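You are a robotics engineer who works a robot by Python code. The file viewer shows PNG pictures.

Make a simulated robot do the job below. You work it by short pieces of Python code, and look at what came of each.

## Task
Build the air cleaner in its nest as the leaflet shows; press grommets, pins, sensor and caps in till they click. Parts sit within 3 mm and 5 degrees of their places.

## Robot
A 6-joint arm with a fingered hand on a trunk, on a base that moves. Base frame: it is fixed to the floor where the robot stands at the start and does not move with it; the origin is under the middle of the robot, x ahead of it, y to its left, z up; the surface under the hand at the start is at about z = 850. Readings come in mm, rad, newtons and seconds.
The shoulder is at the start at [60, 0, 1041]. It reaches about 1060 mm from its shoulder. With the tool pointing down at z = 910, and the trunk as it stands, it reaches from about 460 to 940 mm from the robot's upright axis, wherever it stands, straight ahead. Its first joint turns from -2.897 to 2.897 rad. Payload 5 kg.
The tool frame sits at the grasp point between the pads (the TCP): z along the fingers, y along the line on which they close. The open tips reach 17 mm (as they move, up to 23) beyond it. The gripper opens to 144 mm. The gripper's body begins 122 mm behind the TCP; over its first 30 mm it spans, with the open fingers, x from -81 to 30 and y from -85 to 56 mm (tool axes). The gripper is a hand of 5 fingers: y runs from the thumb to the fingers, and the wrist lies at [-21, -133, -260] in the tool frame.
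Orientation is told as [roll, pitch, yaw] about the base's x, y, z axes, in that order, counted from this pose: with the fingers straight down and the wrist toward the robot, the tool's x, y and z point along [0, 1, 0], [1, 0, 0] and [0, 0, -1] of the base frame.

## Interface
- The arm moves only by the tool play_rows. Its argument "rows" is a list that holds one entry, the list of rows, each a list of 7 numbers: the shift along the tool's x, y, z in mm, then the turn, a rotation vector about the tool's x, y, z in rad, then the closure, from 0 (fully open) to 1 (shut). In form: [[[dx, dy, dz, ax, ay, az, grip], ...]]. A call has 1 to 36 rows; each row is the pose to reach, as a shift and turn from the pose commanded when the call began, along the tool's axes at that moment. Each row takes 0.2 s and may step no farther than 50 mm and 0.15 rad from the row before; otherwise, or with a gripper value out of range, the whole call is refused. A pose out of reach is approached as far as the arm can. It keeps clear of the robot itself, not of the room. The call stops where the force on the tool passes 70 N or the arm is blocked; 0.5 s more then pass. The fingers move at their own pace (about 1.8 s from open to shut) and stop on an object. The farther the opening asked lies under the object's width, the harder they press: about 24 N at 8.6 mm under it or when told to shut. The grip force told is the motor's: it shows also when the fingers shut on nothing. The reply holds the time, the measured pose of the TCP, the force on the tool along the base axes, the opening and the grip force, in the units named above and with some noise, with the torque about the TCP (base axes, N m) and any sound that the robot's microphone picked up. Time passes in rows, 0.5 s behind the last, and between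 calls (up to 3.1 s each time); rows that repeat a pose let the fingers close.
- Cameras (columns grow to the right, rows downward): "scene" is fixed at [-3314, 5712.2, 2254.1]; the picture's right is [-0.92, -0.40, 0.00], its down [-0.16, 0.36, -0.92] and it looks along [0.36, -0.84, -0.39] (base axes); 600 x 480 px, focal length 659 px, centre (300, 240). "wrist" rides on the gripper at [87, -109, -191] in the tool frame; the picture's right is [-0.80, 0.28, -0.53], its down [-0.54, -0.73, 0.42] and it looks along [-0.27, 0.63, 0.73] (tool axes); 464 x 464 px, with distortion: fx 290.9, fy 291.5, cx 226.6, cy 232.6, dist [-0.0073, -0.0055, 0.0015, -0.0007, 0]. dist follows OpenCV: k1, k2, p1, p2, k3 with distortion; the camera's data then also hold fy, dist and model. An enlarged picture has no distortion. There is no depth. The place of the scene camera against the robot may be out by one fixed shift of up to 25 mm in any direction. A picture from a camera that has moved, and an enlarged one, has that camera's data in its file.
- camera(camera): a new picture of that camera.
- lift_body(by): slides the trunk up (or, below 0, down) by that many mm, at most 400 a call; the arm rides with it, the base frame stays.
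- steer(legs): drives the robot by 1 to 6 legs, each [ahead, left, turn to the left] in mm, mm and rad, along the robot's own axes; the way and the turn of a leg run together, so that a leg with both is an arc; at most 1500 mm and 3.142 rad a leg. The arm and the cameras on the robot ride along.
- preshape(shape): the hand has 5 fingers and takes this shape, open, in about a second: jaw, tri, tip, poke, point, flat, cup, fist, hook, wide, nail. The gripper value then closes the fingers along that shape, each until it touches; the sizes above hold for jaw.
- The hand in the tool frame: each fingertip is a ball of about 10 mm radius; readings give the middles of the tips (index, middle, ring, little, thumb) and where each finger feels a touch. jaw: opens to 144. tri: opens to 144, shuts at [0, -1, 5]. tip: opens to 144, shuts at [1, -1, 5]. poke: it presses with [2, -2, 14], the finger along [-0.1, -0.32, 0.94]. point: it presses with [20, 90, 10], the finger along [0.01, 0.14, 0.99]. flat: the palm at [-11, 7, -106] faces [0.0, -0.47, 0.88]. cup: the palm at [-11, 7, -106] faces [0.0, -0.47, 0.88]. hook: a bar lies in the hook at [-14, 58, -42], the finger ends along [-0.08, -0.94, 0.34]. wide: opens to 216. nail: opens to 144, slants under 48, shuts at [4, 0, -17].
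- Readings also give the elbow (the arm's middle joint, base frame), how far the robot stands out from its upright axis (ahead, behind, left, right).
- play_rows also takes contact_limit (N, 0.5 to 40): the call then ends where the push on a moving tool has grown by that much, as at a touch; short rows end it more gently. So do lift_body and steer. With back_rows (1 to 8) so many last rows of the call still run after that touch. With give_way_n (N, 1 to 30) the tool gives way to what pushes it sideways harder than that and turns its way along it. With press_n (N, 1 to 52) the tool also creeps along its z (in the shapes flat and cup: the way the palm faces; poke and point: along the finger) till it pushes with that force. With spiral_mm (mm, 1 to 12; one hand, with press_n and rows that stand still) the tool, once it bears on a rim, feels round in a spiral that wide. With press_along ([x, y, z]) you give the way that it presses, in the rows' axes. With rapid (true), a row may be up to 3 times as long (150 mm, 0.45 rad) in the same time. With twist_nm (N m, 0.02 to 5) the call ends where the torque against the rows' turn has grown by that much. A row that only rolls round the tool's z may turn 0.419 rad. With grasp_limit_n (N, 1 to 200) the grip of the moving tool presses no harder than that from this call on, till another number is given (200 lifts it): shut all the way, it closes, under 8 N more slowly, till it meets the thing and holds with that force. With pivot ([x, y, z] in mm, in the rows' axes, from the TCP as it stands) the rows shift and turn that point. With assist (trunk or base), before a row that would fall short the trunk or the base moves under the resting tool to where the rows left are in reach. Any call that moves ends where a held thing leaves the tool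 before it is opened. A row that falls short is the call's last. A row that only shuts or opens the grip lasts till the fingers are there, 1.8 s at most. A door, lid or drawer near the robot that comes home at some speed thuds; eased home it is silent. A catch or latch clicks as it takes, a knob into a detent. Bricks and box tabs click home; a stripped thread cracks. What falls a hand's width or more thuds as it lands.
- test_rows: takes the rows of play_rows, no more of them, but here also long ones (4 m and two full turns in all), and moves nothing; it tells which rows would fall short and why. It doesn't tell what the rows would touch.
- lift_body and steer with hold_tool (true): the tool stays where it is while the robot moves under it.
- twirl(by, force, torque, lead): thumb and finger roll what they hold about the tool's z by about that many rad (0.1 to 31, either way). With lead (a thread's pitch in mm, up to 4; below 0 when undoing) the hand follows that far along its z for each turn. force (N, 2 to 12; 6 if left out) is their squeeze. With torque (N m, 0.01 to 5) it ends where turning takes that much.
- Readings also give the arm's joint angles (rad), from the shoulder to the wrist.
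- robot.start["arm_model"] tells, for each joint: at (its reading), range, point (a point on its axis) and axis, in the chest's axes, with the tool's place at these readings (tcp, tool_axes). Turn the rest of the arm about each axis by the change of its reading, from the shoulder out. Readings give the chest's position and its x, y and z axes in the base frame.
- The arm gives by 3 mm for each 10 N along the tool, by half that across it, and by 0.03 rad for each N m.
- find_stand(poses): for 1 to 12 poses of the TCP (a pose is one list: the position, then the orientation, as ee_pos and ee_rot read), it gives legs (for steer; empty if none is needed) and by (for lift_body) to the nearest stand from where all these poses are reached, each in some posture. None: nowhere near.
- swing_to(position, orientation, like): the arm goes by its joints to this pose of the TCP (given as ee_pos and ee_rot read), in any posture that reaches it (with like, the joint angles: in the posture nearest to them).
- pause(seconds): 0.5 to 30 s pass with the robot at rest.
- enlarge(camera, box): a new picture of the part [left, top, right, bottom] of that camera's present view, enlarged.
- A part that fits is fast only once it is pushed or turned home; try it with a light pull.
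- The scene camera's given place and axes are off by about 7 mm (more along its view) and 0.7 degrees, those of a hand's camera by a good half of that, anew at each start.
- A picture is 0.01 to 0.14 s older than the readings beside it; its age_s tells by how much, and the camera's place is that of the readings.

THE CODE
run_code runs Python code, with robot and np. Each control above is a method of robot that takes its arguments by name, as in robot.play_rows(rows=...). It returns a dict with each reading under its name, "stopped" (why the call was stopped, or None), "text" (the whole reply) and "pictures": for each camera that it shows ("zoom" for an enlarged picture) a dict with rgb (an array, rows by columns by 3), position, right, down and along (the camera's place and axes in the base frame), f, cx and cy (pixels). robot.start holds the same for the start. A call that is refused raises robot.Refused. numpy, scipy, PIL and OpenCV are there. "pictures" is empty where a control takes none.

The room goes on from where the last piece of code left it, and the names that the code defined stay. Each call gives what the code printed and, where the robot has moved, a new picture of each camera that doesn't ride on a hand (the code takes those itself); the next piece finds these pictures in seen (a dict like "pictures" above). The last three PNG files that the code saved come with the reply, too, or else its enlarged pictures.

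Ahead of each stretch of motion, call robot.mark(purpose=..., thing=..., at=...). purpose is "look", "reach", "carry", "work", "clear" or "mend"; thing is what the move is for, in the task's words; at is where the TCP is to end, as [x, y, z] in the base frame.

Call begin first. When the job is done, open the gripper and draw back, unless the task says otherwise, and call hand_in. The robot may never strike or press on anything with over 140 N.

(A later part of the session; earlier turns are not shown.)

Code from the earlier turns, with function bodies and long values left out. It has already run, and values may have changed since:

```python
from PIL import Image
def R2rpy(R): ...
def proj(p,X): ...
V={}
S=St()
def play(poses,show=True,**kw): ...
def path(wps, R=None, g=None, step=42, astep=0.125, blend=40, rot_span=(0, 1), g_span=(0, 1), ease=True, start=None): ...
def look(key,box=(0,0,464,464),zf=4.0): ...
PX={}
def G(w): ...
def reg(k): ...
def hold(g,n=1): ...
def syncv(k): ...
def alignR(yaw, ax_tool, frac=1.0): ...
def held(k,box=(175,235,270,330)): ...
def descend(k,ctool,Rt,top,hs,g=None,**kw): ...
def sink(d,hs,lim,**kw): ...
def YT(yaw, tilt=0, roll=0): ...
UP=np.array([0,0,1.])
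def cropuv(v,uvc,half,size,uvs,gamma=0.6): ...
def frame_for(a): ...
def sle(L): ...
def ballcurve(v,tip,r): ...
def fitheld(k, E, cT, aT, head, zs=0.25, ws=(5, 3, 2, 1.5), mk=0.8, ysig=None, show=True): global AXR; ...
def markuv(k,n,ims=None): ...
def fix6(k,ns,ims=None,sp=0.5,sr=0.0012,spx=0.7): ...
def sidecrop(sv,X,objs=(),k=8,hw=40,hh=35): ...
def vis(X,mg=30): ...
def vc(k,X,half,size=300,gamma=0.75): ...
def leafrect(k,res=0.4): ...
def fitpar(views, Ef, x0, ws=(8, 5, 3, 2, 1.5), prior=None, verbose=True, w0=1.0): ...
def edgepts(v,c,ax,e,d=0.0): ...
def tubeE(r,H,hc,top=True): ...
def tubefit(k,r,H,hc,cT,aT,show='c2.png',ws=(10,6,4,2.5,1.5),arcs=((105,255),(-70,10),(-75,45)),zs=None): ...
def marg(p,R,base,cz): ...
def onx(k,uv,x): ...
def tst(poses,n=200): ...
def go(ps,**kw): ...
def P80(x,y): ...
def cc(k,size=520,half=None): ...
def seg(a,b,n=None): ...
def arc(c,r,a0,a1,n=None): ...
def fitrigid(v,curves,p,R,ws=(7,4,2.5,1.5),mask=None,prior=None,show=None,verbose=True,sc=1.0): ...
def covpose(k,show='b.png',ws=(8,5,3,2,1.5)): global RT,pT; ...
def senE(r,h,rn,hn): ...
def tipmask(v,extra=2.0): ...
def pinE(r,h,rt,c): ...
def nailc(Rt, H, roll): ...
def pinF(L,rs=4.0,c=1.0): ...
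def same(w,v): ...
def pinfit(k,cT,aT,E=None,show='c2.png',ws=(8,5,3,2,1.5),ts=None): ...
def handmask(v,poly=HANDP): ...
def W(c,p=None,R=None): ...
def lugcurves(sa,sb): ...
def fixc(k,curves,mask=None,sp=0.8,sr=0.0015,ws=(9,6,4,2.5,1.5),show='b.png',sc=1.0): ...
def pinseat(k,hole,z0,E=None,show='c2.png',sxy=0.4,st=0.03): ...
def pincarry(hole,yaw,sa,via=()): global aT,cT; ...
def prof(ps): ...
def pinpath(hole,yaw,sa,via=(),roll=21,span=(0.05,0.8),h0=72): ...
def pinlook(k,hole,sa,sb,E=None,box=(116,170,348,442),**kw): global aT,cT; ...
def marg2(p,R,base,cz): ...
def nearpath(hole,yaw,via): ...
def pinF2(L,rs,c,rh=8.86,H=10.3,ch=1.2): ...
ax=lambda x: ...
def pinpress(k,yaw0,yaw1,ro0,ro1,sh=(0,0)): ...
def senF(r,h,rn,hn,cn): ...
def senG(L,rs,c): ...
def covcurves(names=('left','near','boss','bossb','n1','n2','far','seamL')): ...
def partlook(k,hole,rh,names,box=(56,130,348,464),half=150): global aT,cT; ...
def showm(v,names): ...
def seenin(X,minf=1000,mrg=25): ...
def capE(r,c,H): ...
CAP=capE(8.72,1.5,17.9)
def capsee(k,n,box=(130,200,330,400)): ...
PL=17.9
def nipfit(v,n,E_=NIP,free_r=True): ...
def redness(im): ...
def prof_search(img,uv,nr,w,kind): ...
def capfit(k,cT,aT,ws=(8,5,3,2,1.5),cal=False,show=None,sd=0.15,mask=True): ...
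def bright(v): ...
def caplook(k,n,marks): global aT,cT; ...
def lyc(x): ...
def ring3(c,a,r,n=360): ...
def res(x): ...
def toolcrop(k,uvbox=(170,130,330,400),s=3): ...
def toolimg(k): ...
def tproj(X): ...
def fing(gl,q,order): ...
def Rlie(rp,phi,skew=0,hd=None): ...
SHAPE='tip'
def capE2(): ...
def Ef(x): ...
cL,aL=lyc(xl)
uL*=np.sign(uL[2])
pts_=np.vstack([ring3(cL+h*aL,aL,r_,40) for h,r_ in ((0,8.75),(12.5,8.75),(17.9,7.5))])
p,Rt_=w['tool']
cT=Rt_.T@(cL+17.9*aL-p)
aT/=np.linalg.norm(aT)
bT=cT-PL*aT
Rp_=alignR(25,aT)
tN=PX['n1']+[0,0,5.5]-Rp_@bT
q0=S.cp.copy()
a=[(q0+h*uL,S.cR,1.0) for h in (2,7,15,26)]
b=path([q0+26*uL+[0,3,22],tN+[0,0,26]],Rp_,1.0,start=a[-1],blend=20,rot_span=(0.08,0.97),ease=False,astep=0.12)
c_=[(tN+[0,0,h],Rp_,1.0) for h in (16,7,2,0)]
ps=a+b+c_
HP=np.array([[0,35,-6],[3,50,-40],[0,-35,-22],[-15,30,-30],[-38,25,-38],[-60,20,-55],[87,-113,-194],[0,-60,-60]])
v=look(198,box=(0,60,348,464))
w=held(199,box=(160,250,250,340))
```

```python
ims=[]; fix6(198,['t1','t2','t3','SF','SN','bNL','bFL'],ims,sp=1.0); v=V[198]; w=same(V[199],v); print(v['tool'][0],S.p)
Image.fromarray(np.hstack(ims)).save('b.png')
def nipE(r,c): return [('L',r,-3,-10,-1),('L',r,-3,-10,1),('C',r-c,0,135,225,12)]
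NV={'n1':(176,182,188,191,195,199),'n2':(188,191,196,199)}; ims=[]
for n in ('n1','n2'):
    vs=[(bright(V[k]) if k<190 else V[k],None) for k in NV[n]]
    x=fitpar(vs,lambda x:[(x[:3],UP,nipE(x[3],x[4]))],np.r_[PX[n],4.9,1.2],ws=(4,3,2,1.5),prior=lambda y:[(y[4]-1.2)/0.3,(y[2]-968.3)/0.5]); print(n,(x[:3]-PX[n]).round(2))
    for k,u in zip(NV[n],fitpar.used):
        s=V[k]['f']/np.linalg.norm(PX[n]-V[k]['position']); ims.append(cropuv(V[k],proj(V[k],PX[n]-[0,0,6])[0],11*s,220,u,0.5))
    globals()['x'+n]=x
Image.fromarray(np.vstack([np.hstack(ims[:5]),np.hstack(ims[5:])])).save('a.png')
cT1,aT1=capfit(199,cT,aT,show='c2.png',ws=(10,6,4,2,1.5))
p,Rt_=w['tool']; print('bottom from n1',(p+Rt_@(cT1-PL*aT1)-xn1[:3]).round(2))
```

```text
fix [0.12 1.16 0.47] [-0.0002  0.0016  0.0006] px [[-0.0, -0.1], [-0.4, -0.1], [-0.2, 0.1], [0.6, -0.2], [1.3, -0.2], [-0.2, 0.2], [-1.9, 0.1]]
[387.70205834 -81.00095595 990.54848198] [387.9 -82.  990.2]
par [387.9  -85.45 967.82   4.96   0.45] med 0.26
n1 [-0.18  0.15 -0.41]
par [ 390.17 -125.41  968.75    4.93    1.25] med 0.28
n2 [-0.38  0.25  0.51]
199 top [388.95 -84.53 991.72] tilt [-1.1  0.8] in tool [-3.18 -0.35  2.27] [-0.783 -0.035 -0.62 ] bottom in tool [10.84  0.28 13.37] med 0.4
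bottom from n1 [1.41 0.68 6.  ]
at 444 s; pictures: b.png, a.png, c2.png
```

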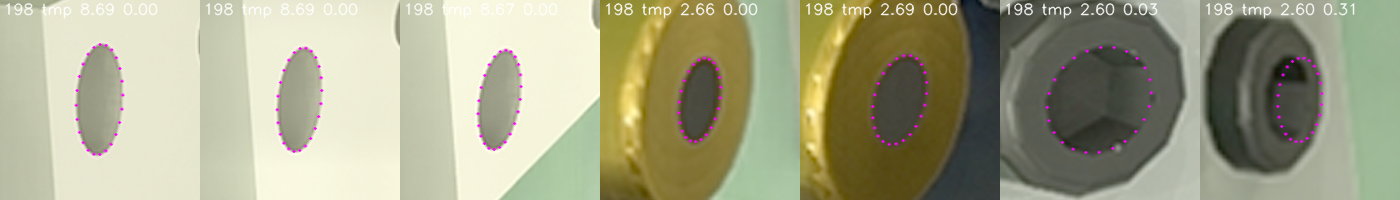

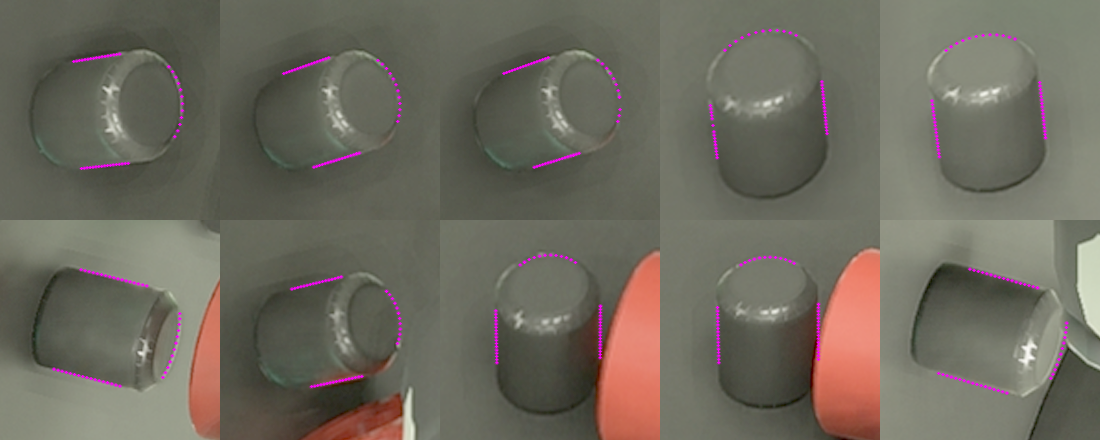

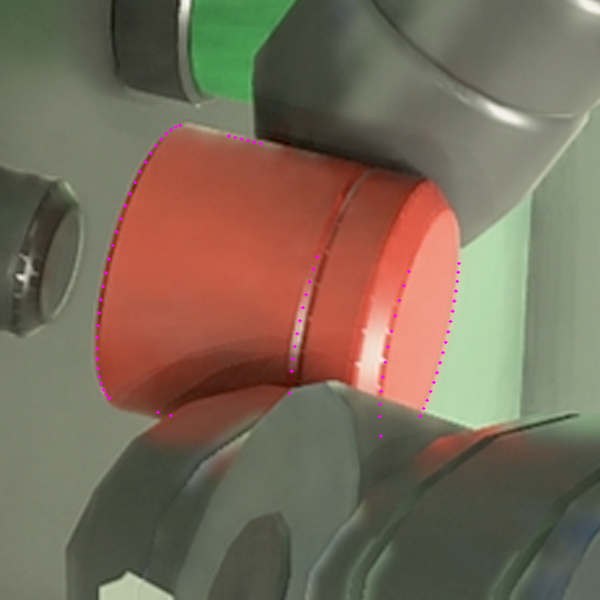

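```python
fix6(198,['t1','t2','t3','SF','SN','bNL'],None,sp=1.0); v=V[198]; w=same(V[199],v); print(v['tool'][0],S.p)
for n in ('n1','n2'):
    vs=[(bright(V[k]) if k<190 else V[k],None) for k in NV[n]]
    x=fitpar(vs,lambda x:[(np.r_[x[:2],968.3],UP,nipE(x[2],1.2)[:2])],np.r_[PX[n][:2],4.95],ws=(4,3,2,1.5)); globals()['x'+n]=np.r_[x[:2],968.3]
    x1=fitpar([(w,None)],lambda x:[(np.r_[x[:2],968.3],UP,nipE(x[2],1.2)[:2])],x,ws=(3,2,1.5),prior=lambda y:[(y[:2]-x[:2])@[0.85,-0.53]/0.05])
cT1,aT1=capfit(199,cT1,aT1,ws=(4,2,1.5))
p,Rt_=w['tool']; d=p+Rt_@(cT1-PL*aT1)-xn1; print('bottom from n1',d.round(2),'cam dir',((xn1-w['position'])/np.linalg.norm(xn1-w['position'])).round(2))
```

```text
fix [0.06 1.18 0.55] [-0.0001  0.0016  0.0005] px [[-0.2, -0.1], [-0.6, -0.1], [-0.3, 0.1], [0.3, -0.2], [1.1, -0.2], [-0.3, 0.2]]
[387.64509803 -80.97965227 990.63053407] [387.9 -82.  990.2]
par [387.84 -85.44   4.95] med 0.25
par [387.83 -85.46   4.92] med 0.0
par [ 390.16 -125.44    4.95] med 0.28
par [ 390.26 -125.28    4.81] med 0.08
199 top [388.86 -84.47 991.81] tilt [-1.   0.8] in tool [-3.16 -0.36  2.22] [-0.783 -0.033 -0.621] bottom in tool [10.86  0.24 13.33] med 0.42
bottom from n1 [1.35 0.71 5.62] cam dir [ 0.75 -0.59 -0.29]
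at 444 s; pictures: none, as the robot has not moved
```

```python
PX['n1'],PX['n2']=xn1,xn2; cT,aT=cT1,aT1; pm=S.p.copy()
robot.mark(purpose='carry',thing='red cap',at=(S.p+[-1.1,-0.9,-17.5]).round(1).tolist())
r=sink(np.array([1.15,0.85,0]),(0.8,2.2,3.6,4.8,5.8,6.8,8,9.5,11,12.5,14,15.3,16.5,17.5,18.3),3); print(S.p-pm)
def caplook(k,n,marks,box=(0,60,348,464),hb=(160,250,250,340),show='a.png'):
    global cT,aT
    v=look(k,box=box); reg(k); fix6(k,marks,None,sp=1.0); w=same(held(k+1,box=hb),v)
    cT,aT=capfit(k+1,cT,aT); p,Rt_=w['tool']; d=p+Rt_@(cT-PL*aT)-PX[n]; print('bottom from nipple top',d.round(2))
    Image.fromarray(cropuv(w,proj(w,p+Rt_@(cT-14*aT))[0],160,800,capfit.used,0.55)).save(show); return d
MK=['t1','t2','t3','SF','SN','bNL']
d=caplook(200,'n1',MK)
```

```text
ee_pos: [386.6, -82.4, 973.4] | ee_rot: [-0.921, 0.021, 0.427] | wrist_force: [0.5, -0.1, 0.9] | width: 14.1 | gripper_force: 6.2 | fingertips: [[0.8, 16.3, 6.3], [-12.3, -3.0, -83.0], [-35.5, -7.4, -92.7], [-52.0, -7.7, -100.0], [0.1, -19.2, 3.9]] | touch: [[0.7, 7.8, 5.6], -, -, -, [-0.1, -9.6, 4.1]] | joint angles: [-0.993, 0.199, 0.0, 1.784, -1.573, 1.585, 0.284] | joints allow a turn about the tool's z of: [1.222, -2.094] | stopped in row 15: the force on the tool changed by as much as was asked; the commanded pose now lies on the row's line, as far along as the tool got
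sank [  0.75   0.17 -16.93]
[ -1.3  -0.4 -16.8]
fix [ 1.34  0.48 -0.72] [-0.0004  0.0025  0.0019] px [[-0.3, -0.7], [-0.7, -0.3], [-0.5, 0.3], [0.1, -0.4], [0.3, -0.4], [0.4, 1.2]]
201 top [389.25 -86.14 975.18] tilt [-1.1 -0.6] in tool [-3.74 -0.36  1.97] [-0.796 -0.044 -0.604] bottom in tool [10.51  0.44 12.77] med 0.28
bottom from nipple top [  1.74  -0.52 -11.01]
at 448 s; pictures: scene, a.png
```

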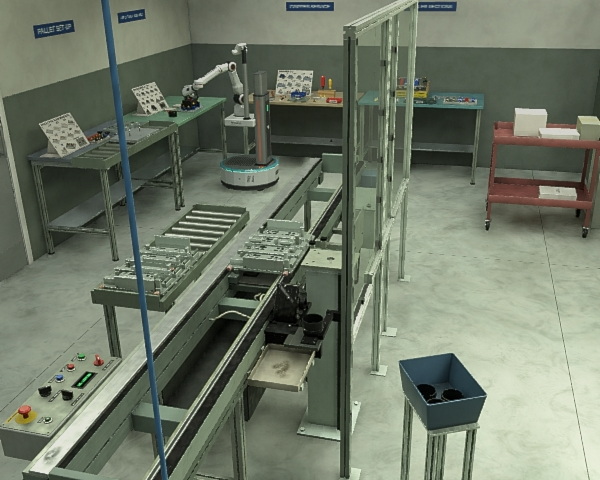

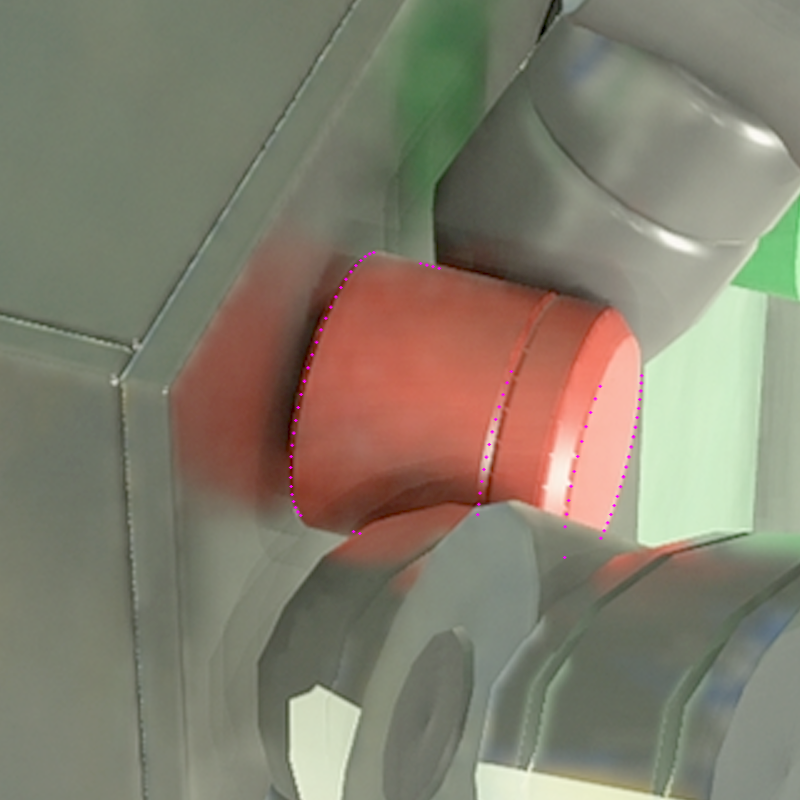

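```python
robot.mark(purpose='work',thing='red cap',at=(S.p+[0,0,-2]).round(1).tolist())
q0=S.cp.copy(); pm=S.p.copy()
r=play([(q0+[0,0,-h],S.cR,1.0) for h in (0.1,0.4,1.5,3,4.5,6,7.5,9,10.5,12,13.5)],contact_limit=18,grasp_limit_n=18); print(S.p-pm)
d=caplook(202,'n1',MK)
```

```text
ee_pos: [385.6, -81.8, 972.2] | ee_rot: [-0.928, 0.015, 0.427] | wrist_force: [1.7, -0.5, 4.8] | width: 11.8 | gripper_force: 17.8 | fingertips: [[2.1, 15.2, 6.5], [-12.3, -3.0, -83.0], [-36.7, -6.4, -92.7], [-53.3, -8.2, -99.6], [-2.2, -17.6, 3.1]] | touch: [[0.8, 9.4, 5.2], -, -, -, [-2.4, -10.0, 4.0]] | joint angles: [-0.997, 0.204, 0.0, 1.785, -1.583, 1.587, 0.291] | joints allow a turn about the tool's z of: [1.222, -2.094] | stopped in row 10: the force on the tool changed by as much as was asked; the commanded pose now lies on the row's line, as far along as the tool got
[-1.   0.6 -1.2]
fix [0.17 1.24 0.33] [0.0001 0.0021 0.0004] px [[-0.5, -0.1], [-0.8, -0.2], [-0.5, -0.0], [0.6, 0.4], [1.8, -0.3], [-0.2, 0.0]]
203 top [388.39 -84.72 975.61] tilt [3.4 2.1] in tool [-4.94  0.06  1.2 ] [-0.793  0.052 -0.607] bottom in tool [ 9.25 -0.87 12.07] med 0.25
bottom from nipple top [ -0.52   0.05 -10.55]
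at 450 s; pictures: scene, a.png
```

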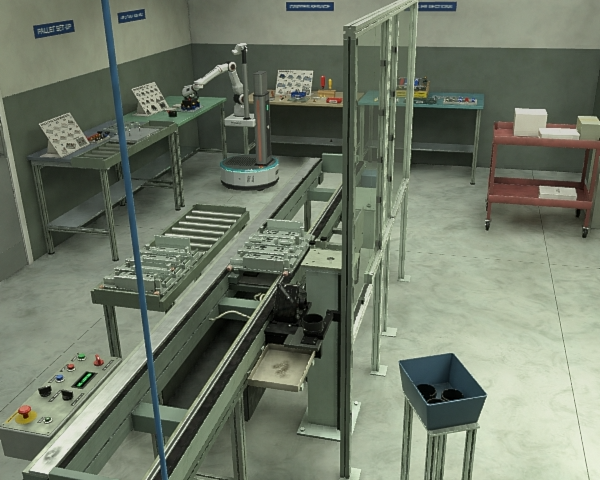

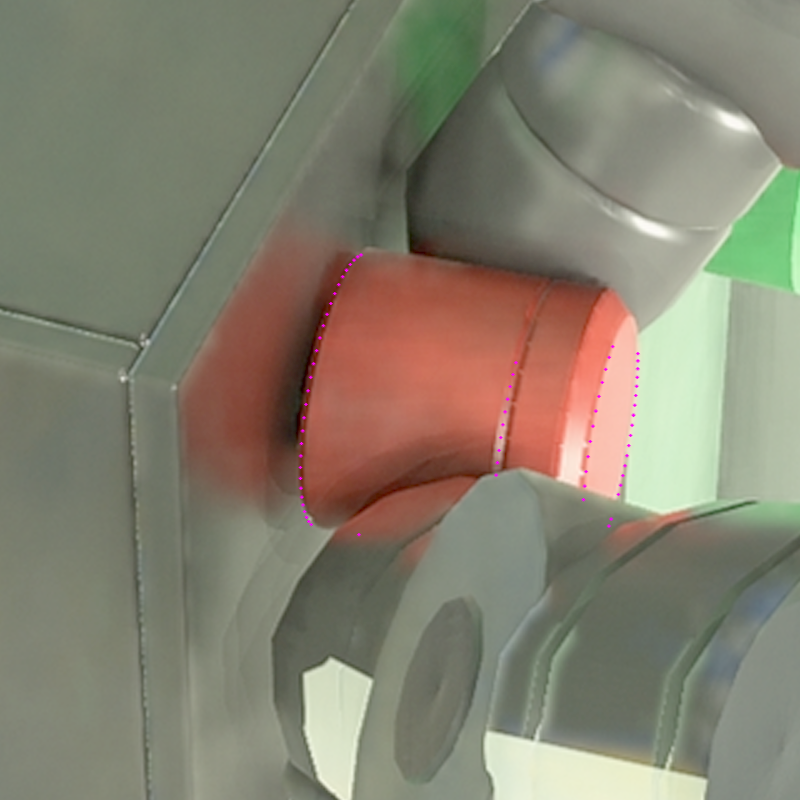

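```python
robot.mark(purpose='clear',thing='red cap',at=(S.p+[0,0,1.5]).round(1).tolist())
q0=S.cp.copy()
r=play([(q0+[0.3,-0.3,1.5],S.cR,1.0),(q0+[0.5,-0.5,2.6],S.cR,1.0),(q0+[0.5,-0.5,2.6],S.cR,1.0),(q0+[0.5,-0.5,2.6],S.cR,G(30))],grasp_limit_n=5)
d=caplook(204,'n1',MK)
```

```text
ee_pos: [387.0, -83.9, 973.8] | ee_rot: [-0.926, 0.019, 0.426] | wrist_force: [-0.2, -1.0, -0.4] | mean force: [0.09, 0.37, 0.25] | width: 29.1 | gripper_force: 0.2 | fingertips: [[0.6, 24.9, 6.0], [-11.8, -5.4, -68.5], [-34.9, -10.9, -80.1], [-51.7, -10.7, -90.2], [-0.3, -26.3, 3.7]] | joint angles: [-0.993, 0.199, 0.0, 1.789, -1.58, 1.585, 0.288] | joints allow a turn about the tool's z of: [1.222, -2.094]
fix [0.02 1.   0.33] [0.0004 0.0019 0.0008] px [[-0.4, -0.2], [-0.7, -0.3], [-0.4, -0.2], [0.2, -0.0], [1.1, 1.2], [-0.1, -0.3]]
205 top [388.35 -86.41 975.76] tilt [-0. -0.] in tool [-3.99 -0.07  1.63] [-0.799 -0.022 -0.601] bottom in tool [10.31  0.32 12.39] med 0.41
bottom from nipple top [  0.53  -0.96 -10.44]
at 452 s; pictures: scene, a.png
```

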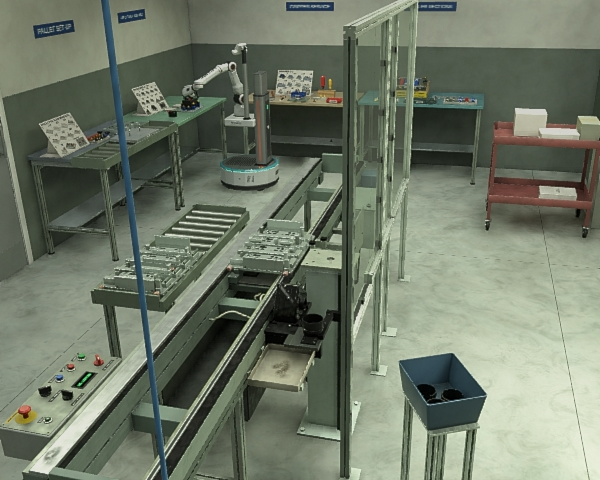

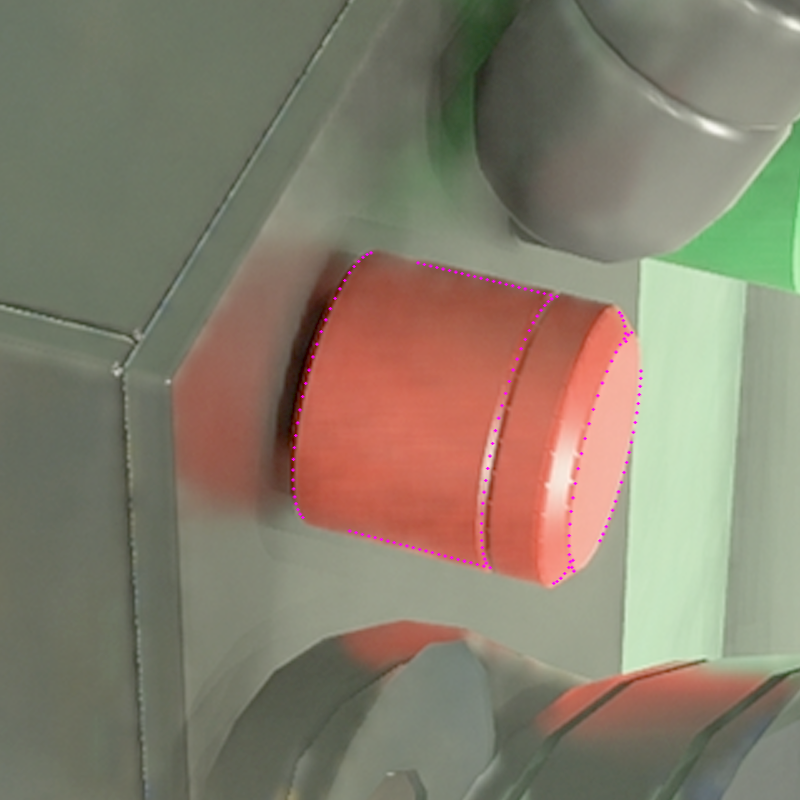

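```python
RcL=YT(42,-3,25); cP=np.array([0.5,-1.0,4.7]); tL=PX['redL']+[0,0,-4.6]-RcL@cP; syncv(204); q0=S.cp.copy()
a=[(q0+[0,0,h],S.cR,G(30)) for h in (5,18)]
b=path([q0+[0,0,45],tL+[-40,-40,120],tL+[0,0,60],tL+[0,0,22]],RcL,G(30),start=a[-1],blend=40,rot_span=(0.08,0.75),step=36)
ps=a+b; print(np.array([p for p,_,_ in ps]).round(0)); print(prof(ps)[[0,5,-1]])
robot.mark(purpose='reach',thing='red cap',at=tL.round(1).tolist())
r=go(ps)
v=look(206,box=(0,60,348,464)); reg(206)
Image.fromarray((255*(v['rgb']/255.)**0.7).astype(np.uint8)).resize((870,1010)).save('b.png')
cR_=capsee(207,'redL',box=(130,230,280,380))
```

```text
[[ 387.  -83.  979.]
 [ 387.  -83.  992.]
 [ 387.  -83. 1008.]
 [ 408.  -63. 1013.]
 [ 431.  -40. 1007.]
 [ 455.  -17. 1001.]
 [ 479.    6.  995.]
 [ 502.   28.  986.]
 [ 522.   47.  968.]
 [ 538.   64.  944.]
 [ 549.   75.  915.]
 [ 549.   75.  897.]
 [ 549.   75.  890.]]
[[-1.    0.2   1.78 -1.58  1.6   0.27  0.  ]
 [-0.87  0.26  1.55 -1.3   1.28  0.18  0.  ]
 [-0.71  0.52  1.39 -0.9   0.74  0.21  0.  ]]
ee_pos: [549.5, 74.4, 889.2] | ee_rot: [-0.439, -0.05, 0.754] | wrist_force: [0.2, 0.9, -0.8] | width: 29.1 | gripper_force: 0.0 | fingertips: [[0.6, 24.9, 6.0], [-12.2, -5.8, -67.1], [-35.3, -11.0, -78.8], [-50.6, -10.9, -88.4], [-0.3, -26.3, 3.7]] | joint angles: [-0.703, 0.518, 0.0, 1.395, -0.904, 0.738, 0.206] | joints allow a turn about the tool's z of: [1.571, -1.222]
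13 rows; off [ 0.3 -0.5 -0.6]
cap seen [548.82  72.86 867.9 ] off [-0.84 -0.34  0.  ] in tool [ 8.97 -2.49 19.45] tool [549.77  73.92 889.41]
at 455 s; pictures: scene, b.png, a.png
```

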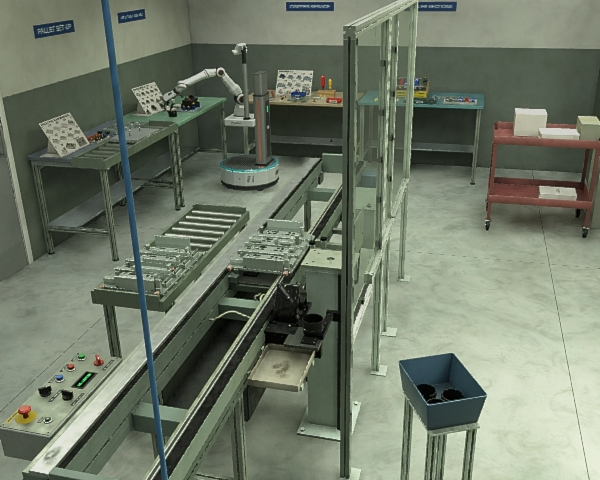

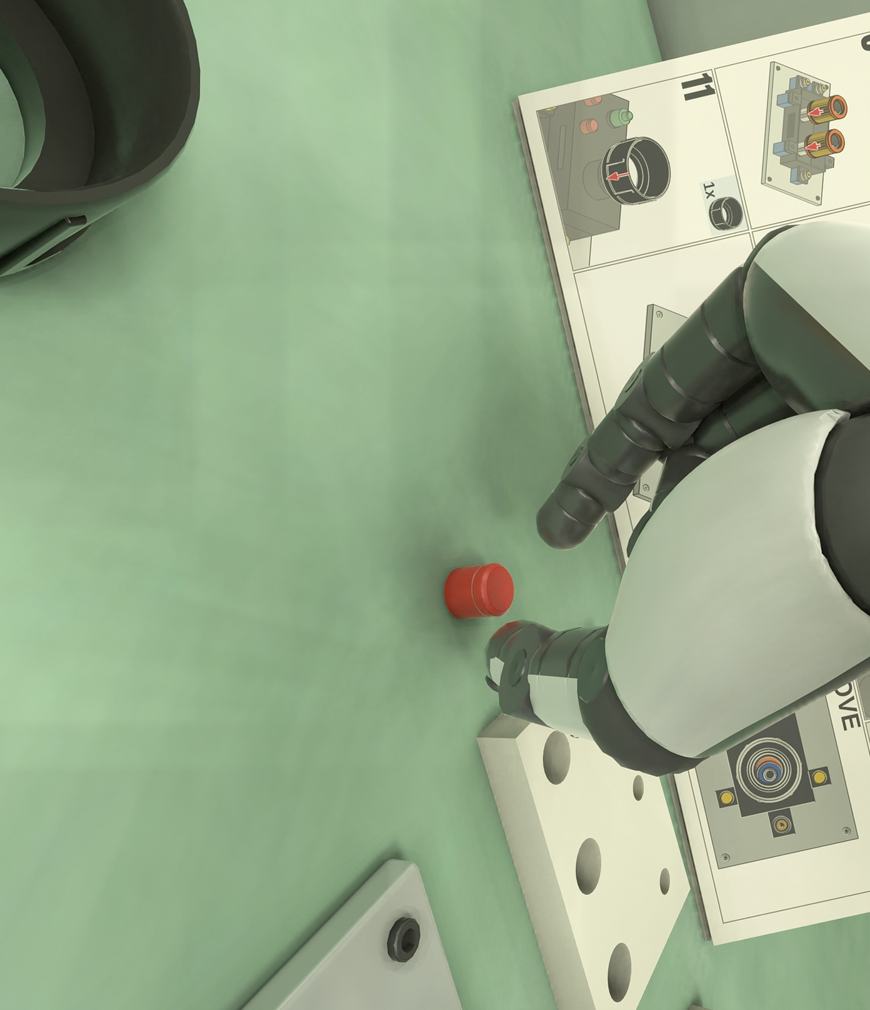

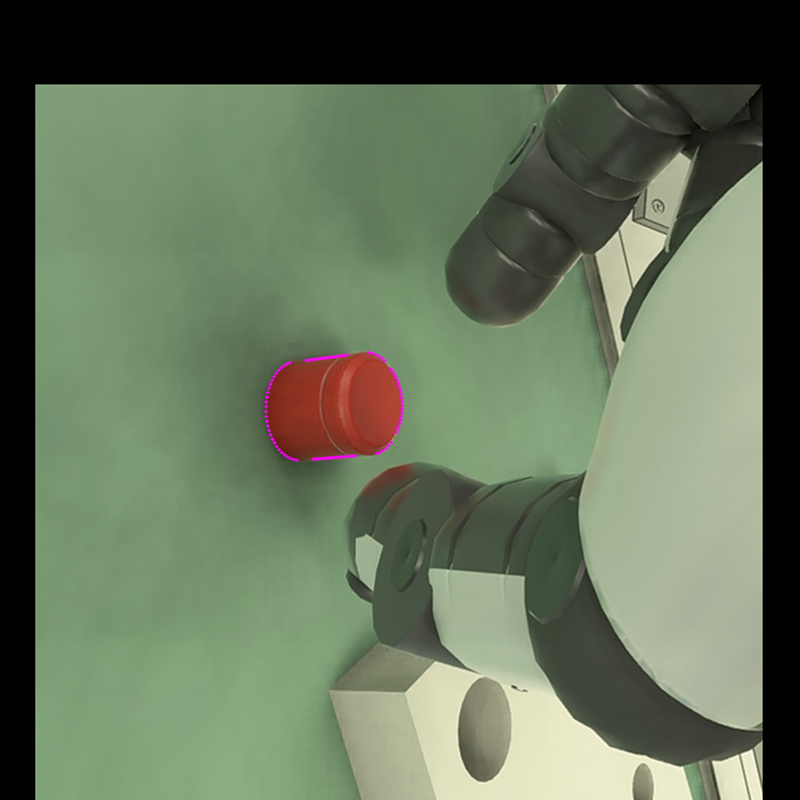

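```python
v=V[206]; fix6(206,['t1','t2','t3','u1','bFL'],None,sp=1.0)
vr=same(look(208,box=(0,0,130,190)) and (reg(208) or V[208]),v); Image.fromarray((255*(vr['rgb']/255.)**0.6).astype(np.uint8)).save('c2.png')
zl=robot.enlarge(camera='wrist',box=[200,75,300,175])['pictures']['zoom']; Image.fromarray(np.rot90(zl['rgb'],1)).resize((800,800),Image.BICUBIC).save('b.png')
w=same(V[207],v); x=fitpar([(w,tipmask(w,1.5))],lambda x:[([x[0],x[1],867.9],[0,0,1],CAP)],PX['redL'][:2],ws=(8,5,3,2,1.5)); cR_=np.r_[x,867.9]
r=descend(206,cP,RcL,cR_+[0,0,-4.6],(18,13,8.5,4.5,2,0.5,0),contact_limit=3)
if not r['stopped']:
    r=play(hold(1.0,1),grasp_limit_n=6)
    v=look(209,box=(0,60,348,464)); reg(209); fix6(209,['t1','t2','t3','u1','bFL'],None,sp=1.0); w=same(held(210,box=(160,250,250,340)),v)
    p,Rt_=w['tool']; cT,aT=capfit(210,Rt_.T@(cR_-p),Rt_.T@UP,show='a.png')
```

```text
fix [ 0.97  0.39 -0.51] [-0.0002  0.0009  0.0015] px [[-0.0, -1.8], [-0.3, -1.4], [0.3, -0.2], [-526.0, 953.4], [0.5, 1.9]]
par [549.15  73.35] med 0.22
ee_pos: [549.1, 75.7, 869.4] | ee_rot: [-0.439, -0.05, 0.754] | wrist_force: [-0.4, 0.3, 1.2] | width: 29.1 | gripper_force: 0.1 | fingertips: [[0.6, 24.9, 6.0], [-12.2, -5.8, -67.1], [-35.3, -11.0, -78.8], [-50.6, -10.9, -88.4], [-0.3, -26.3, 3.7]] | touch: [-, -, -, -, [5.1, -31.4, 18.1]] | joint angles: [-0.709, 0.532, 0.0, 1.422, -0.937, 0.703, 0.272] | joints allow a turn about the tool's z of: [1.571, -1.222]
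from seat [0.43 0.69 1.59]
ee_pos: [549.3, 75.4, 868.9] | ee_rot: [-0.436, -0.047, 0.755] | wrist_force: [-1.2, 0.1, 0.4] | mean force: [0.04, 0.08, 0.32] | width: 15.9 | gripper_force: 3.0 | fingertips: [[1.5, 14.6, 5.1], [-12.1, -5.2, -74.8], [-35.2, -9.8, -85.0], [-51.0, -10.2, -93.8], [0.0, -19.8, 3.8]] | touch: [[1.2, 6.7, 6.4], -, -, -, [-1.4, -10.1, 4.7]] | joint angles: [-0.709, 0.532, 0.0, 1.422, -0.937, 0.703, 0.272] | joints allow a turn about the tool's z of: [1.571, -1.222]
fix [ 0.35 -0.24 -1.38] [0.0007 0.0008 0.0006] px [[-1.2, -3.8], [-1.3, -2.4], [-0.3, 0.1], [9.1, 1.1], [4.4, 0.7]]
210 top [549.    71.99 867.92] tilt [-0.1  0.9] in tool [-1.85 -2.39 -0.03] [-0.411  0.057 -0.91 ] bottom in tool [ 5.5  -3.42 16.26] med 0.46
at 459 s; pictures: scene, c2.png, b.png, a.png
```

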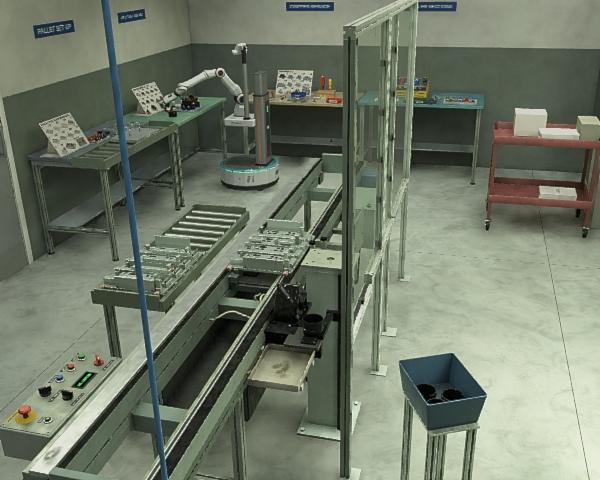

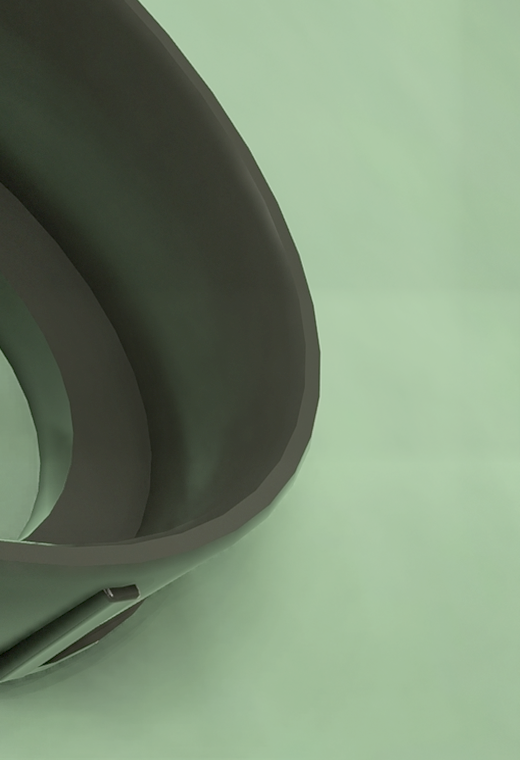

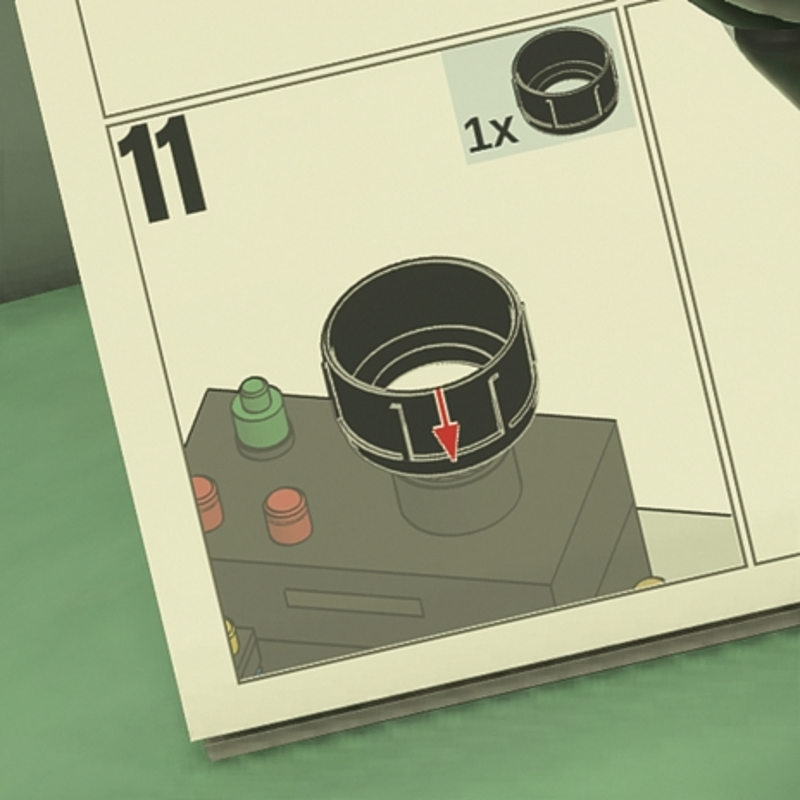

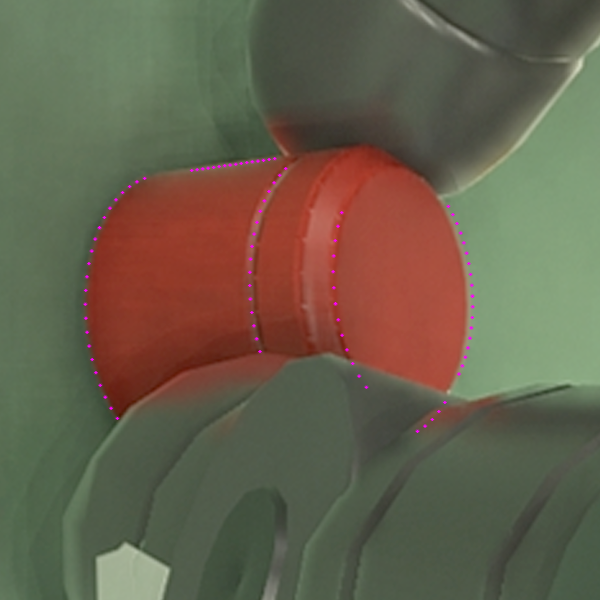

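```python
MKL=['t1','t2','t3','bFL']; ims=[]
fix6(206,MKL,ims,sp=1.0); w=same(V[207],V[206]); same(V[208],V[206])
x=fitpar([(w,tipmask(w,1.5))],lambda x:[([x[0],x[1],867.9],[0,0,1],CAP)],PX['redL'][:2],ws=(8,5,3,2,1.5)); cR_=np.r_[x,867.9]
fix6(209,MKL,ims,sp=1.0); w=same(V[210],V[209]); p,Rt_=w['tool']; print(p,S.p)
Image.fromarray(np.hstack(ims)).save('b.png')
_tm=tipmask
def tipmask(v,extra=2.0):
    m=_tm(v,extra)
    if SHAPE!='tip' or v['tips'][4][2]<-5: return m
    p,Rt=v['tool']; X=p+Rt@(np.array(v['tips'][4])+[2,-14,-27]); c=proj(v,X)[0]; rr=(15+extra*0.5)*v['f']/np.linalg.norm(X-v['position'])
    return lambda uv:m(uv)|(np.linalg.norm(uv-c,axis=1)<rr)
cT,aT=capfit(210,Rt_.T@(cR_-p),Rt_.T@UP,show='a.png')
```

```text
fix [ 0.55  0.82 -0.03] [0.0002 0.0008 0.0013] px [[-0.3, -0.7], [-0.6, -0.7], [-0.1, 0.0], [0.9, 2.5]]
par [549.3   73.69] med 0.12
fix [-0.83  0.75 -0.76] [0.0003 0.0011 0.0009] px [[-0.4, -1.7], [-0.8, -1.2], [-0.2, 0.5], [6.8, 1.3]]
[548.45468691  75.86307602 867.85021177] [549.3  75.4 868.9]
210 top [549.01  72.73 867.63] tilt [0.2 0.6] in tool [-2.35 -1.76  1.25] [-0.417  0.056 -0.907] bottom in tool [ 5.11 -2.77 17.49] med 0.42
at 459 s; pictures: b.png, a.png
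```

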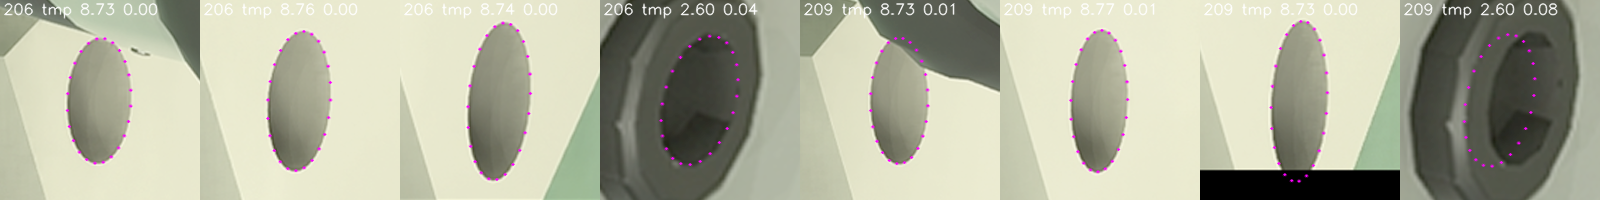

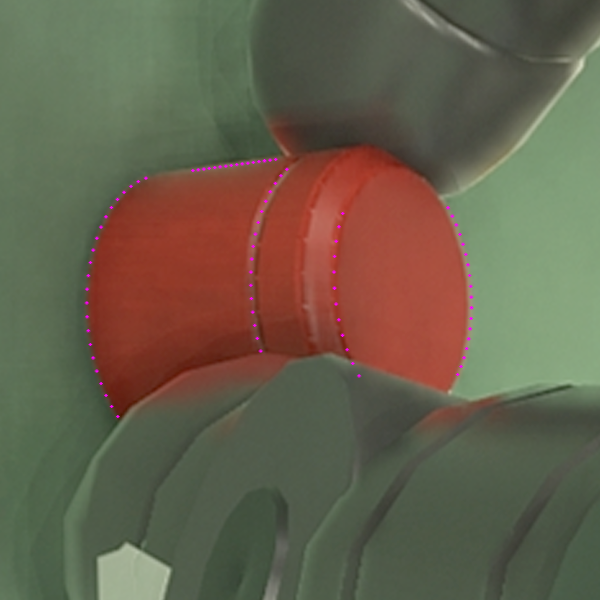

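```python
cT=np.array([-2.6,-1.45,1.8]); aT=np.array([-0.42,0.053,-0.906]); aT/=np.linalg.norm(aT); bT=cT-PL*aT
Rp_=alignR(-3,aT); tN=PX['n2']+[0,0,5]-Rp_@bT; reg(209); syncv(209); q0=S.cp.copy()
a=[(q0+[0,0,h],S.cR,1.0) for h in (0.3,3,10,24)]
b=path([q0+[-5,-5,75],[470,-25,1030],tN+[6,8,42],tN],Rp_,1.0,start=a[-1],step=36,blend=40,rot_span=(0.1,0.8))
ps=a+b; print(np.array([p for p,_,_ in ps]).round(0)); print(prof(ps)[[0,8,-1]]); print(tst(ps,400))
```

```text
[[ 549.   75.  869.]
 [ 549.   75.  872.]
 [ 549.   75.  879.]
 [ 549.   75.  893.]
 [ 548.   73.  909.]
 [ 541.   66.  942.]
 [ 526.   47.  964.]
 [ 509.   25.  984.]
 [ 492.    4. 1004.]
 [ 474.  -19. 1021.]
 [ 454.  -44. 1030.]
 [ 433.  -71. 1032.]
 [ 412.  -97. 1033.]
 [ 395. -118. 1016.]
 [ 393. -121.  998.]
 [ 392. -122.  992.]]
[[-0.71  0.54  1.41 -0.93  0.71  0.27  0.  ]
 [-0.78  0.35  1.37 -1.13  1.27  0.3   0.  ]
 [-0.82  0.08  1.74 -1.3   1.59  0.59  0.  ]]
every row is in reach
at 459 s; pictures: scene
```

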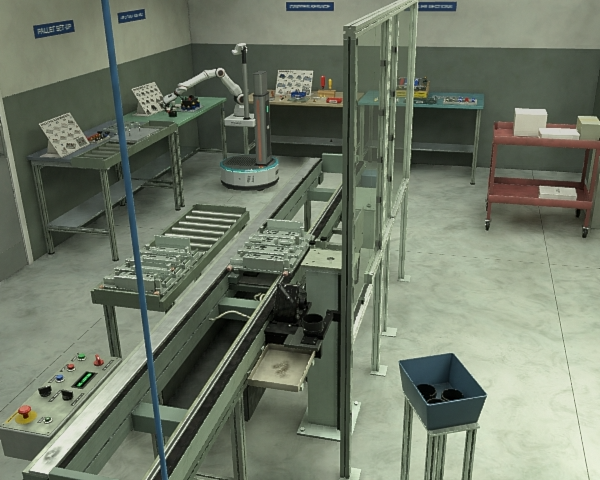

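```python
robot.mark(purpose='carry',thing='red cap',at=(tN-[0,0,16]).round(1).tolist())
r=go(ps)
v=look(211,box=(0,60,348,464)); reg(211)
Image.fromarray((255*(v['rgb']/255.)**0.7).astype(np.uint8)).resize((870,1010)).save('b.png')
w=held(212,box=(160,250,250,340)); Image.fromarray((255*(w['rgb']/255.)**0.6).astype(np.uint8)).resize((800,800),Image.BICUBIC).save('a.png')
```

```text
ee_pos: [389.5, -122.7, 991.9] | ee_rot: [-0.437, -0.048, -0.036] | wrist_force: [-0.3, 0.0, -0.1] | width: 15.3 | gripper_force: 3.0 | fingertips: [[1.3, 15.5, 5.7], [-12.3, -3.1, -77.7], [-35.9, -7.6, -88.3], [-51.8, -8.7, -96.3], [0.0, -19.8, 3.8]] | touch: [[1.4, 7.0, 5.8], -, -, -, [-1.5, -9.6, 5.3]] | joint angles: [-0.817, 0.073, 0.0, 1.738, -1.3, 1.59, 0.581] | joints allow a turn about the tool's z of: [1.222, -2.618]
16 rows; off [-2.2 -0.3  0.1]
at 462 s; pictures: scene, b.png, a.png
```

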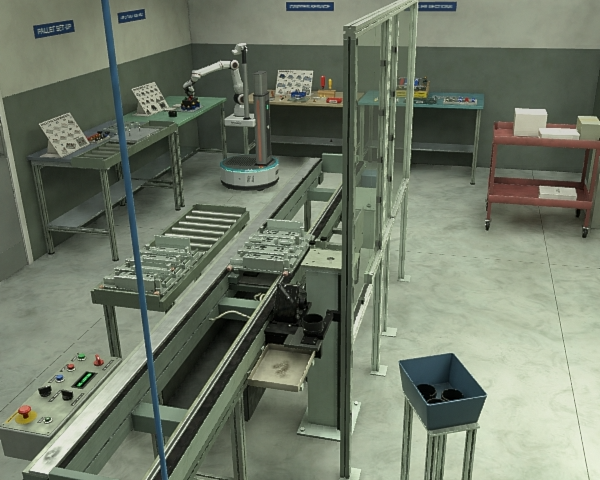

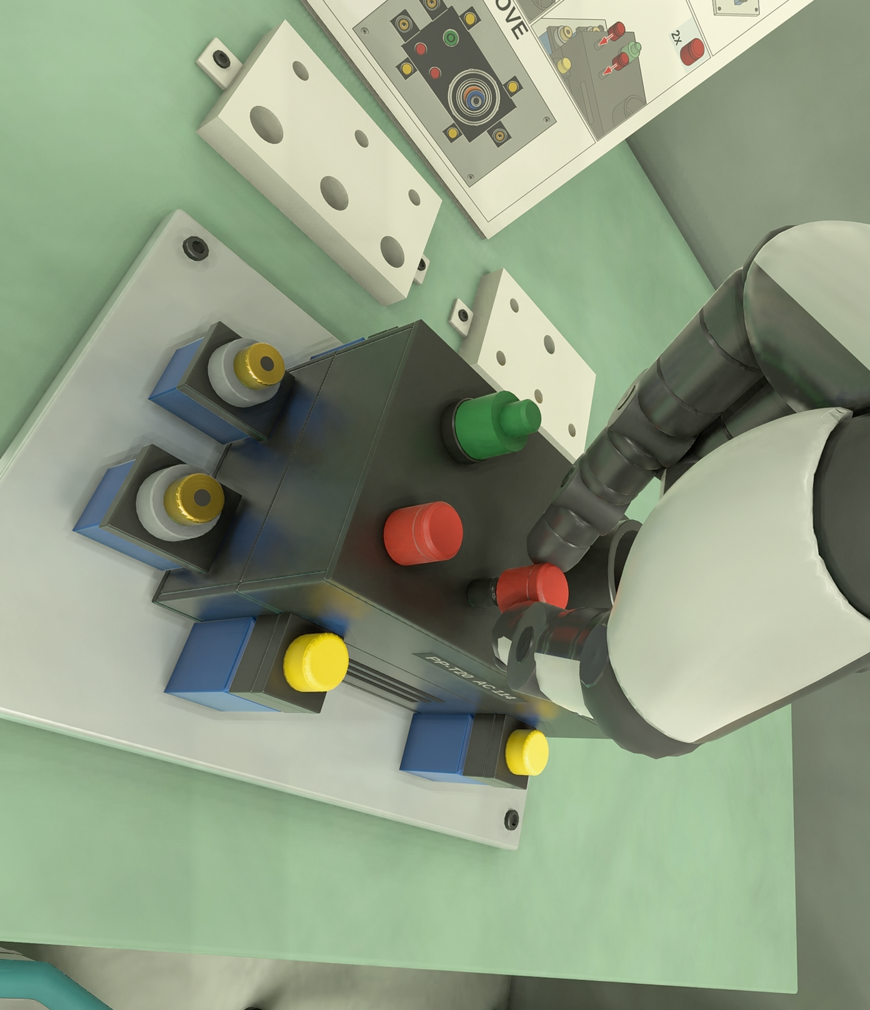

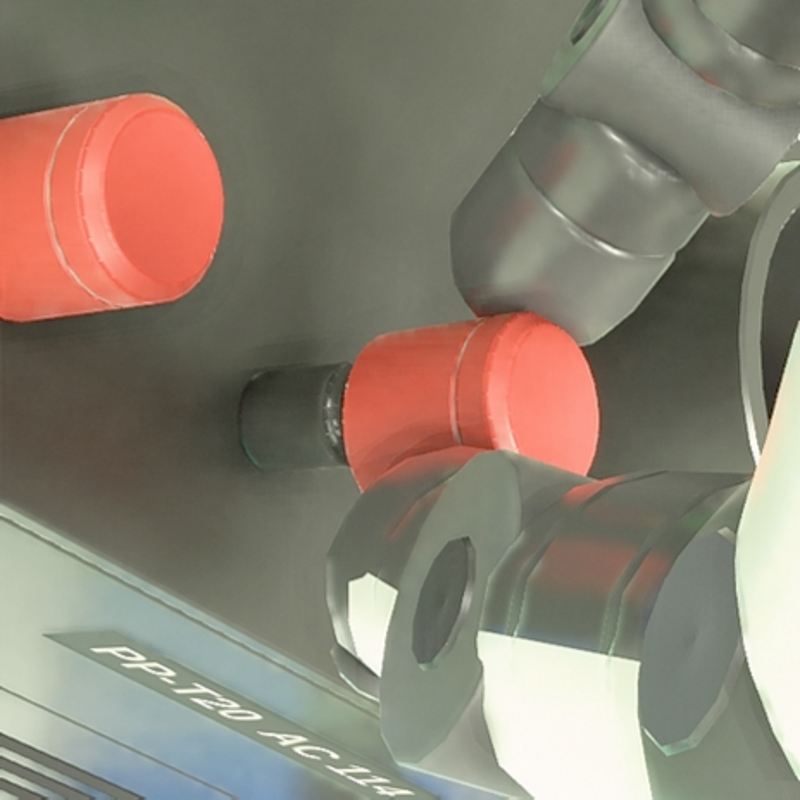

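```python
ims=[]; MK2=['t1','t2','t3','u1','SF','SN','bFL','bNR']; fix6(211,MK2,ims,sp=1.0); v=V[211]; w=same(V[212],v); print(v['tool'][0],S.p)
Image.fromarray(np.hstack(ims)).save('b.png')
dv=(PX['n2']-w['position'])[:2]; dv/=np.linalg.norm(dv)
x1=fitpar([(bright(w),None)],lambda x:[(np.r_[x[:2],968.3],UP,nipE(x[2],1.2)[:2])],np.r_[PX['n2'][:2],4.95],ws=(3,2,1.5),prior=lambda y:[(y[:2]-PX['n2'][:2])@dv/0.05]); u=fitpar.used[0]; print(PX['n2'],dv)
cT1,aT1=capfit(212,cT,aT,ws=(8,5,3,2,1.5))
p,Rt_=w['tool']; d=p+Rt_@(cT1-PL*aT1)-PX['n2']; print('bottom from n2',d.round(2))
Image.fromarray(cropuv(w,proj(w,PX['n2']+[0,0,6])[0],130,800,np.vstack([u,capfit.used]),0.55)).save('a.png')
```

```text
fix [ 0.16 -0.04  0.82] [ 0.001   0.0006 -0.0002] px [[-0.4, -0.1], [-0.4, -0.2], [-0.1, -0.2], [-0.1, -0.3], [0.2, -0.0], [0.5, -0.2], [0.4, 0.5], [-0.6, 0.7]]
[ 390.33748335 -121.96644383  992.48569499] [ 389.5 -122.7  991.9]
par [ 390.31 -125.34    4.81] med 0.06
[ 390.16439601 -125.43659055  968.3       ] [ 0.55542797 -0.83156465]
212 top [ 388.5  -125.09  991.7 ] tilt [ 0.7 -0. ] in tool [-2.59 -1.75  1.98] [-0.421  0.06  -0.905] bottom in tool [ 4.94 -2.82 18.19] med 0.24
bottom from n2 [-1.89  0.35  5.5 ]
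at 462 s; pictures: b.png, a.png
```

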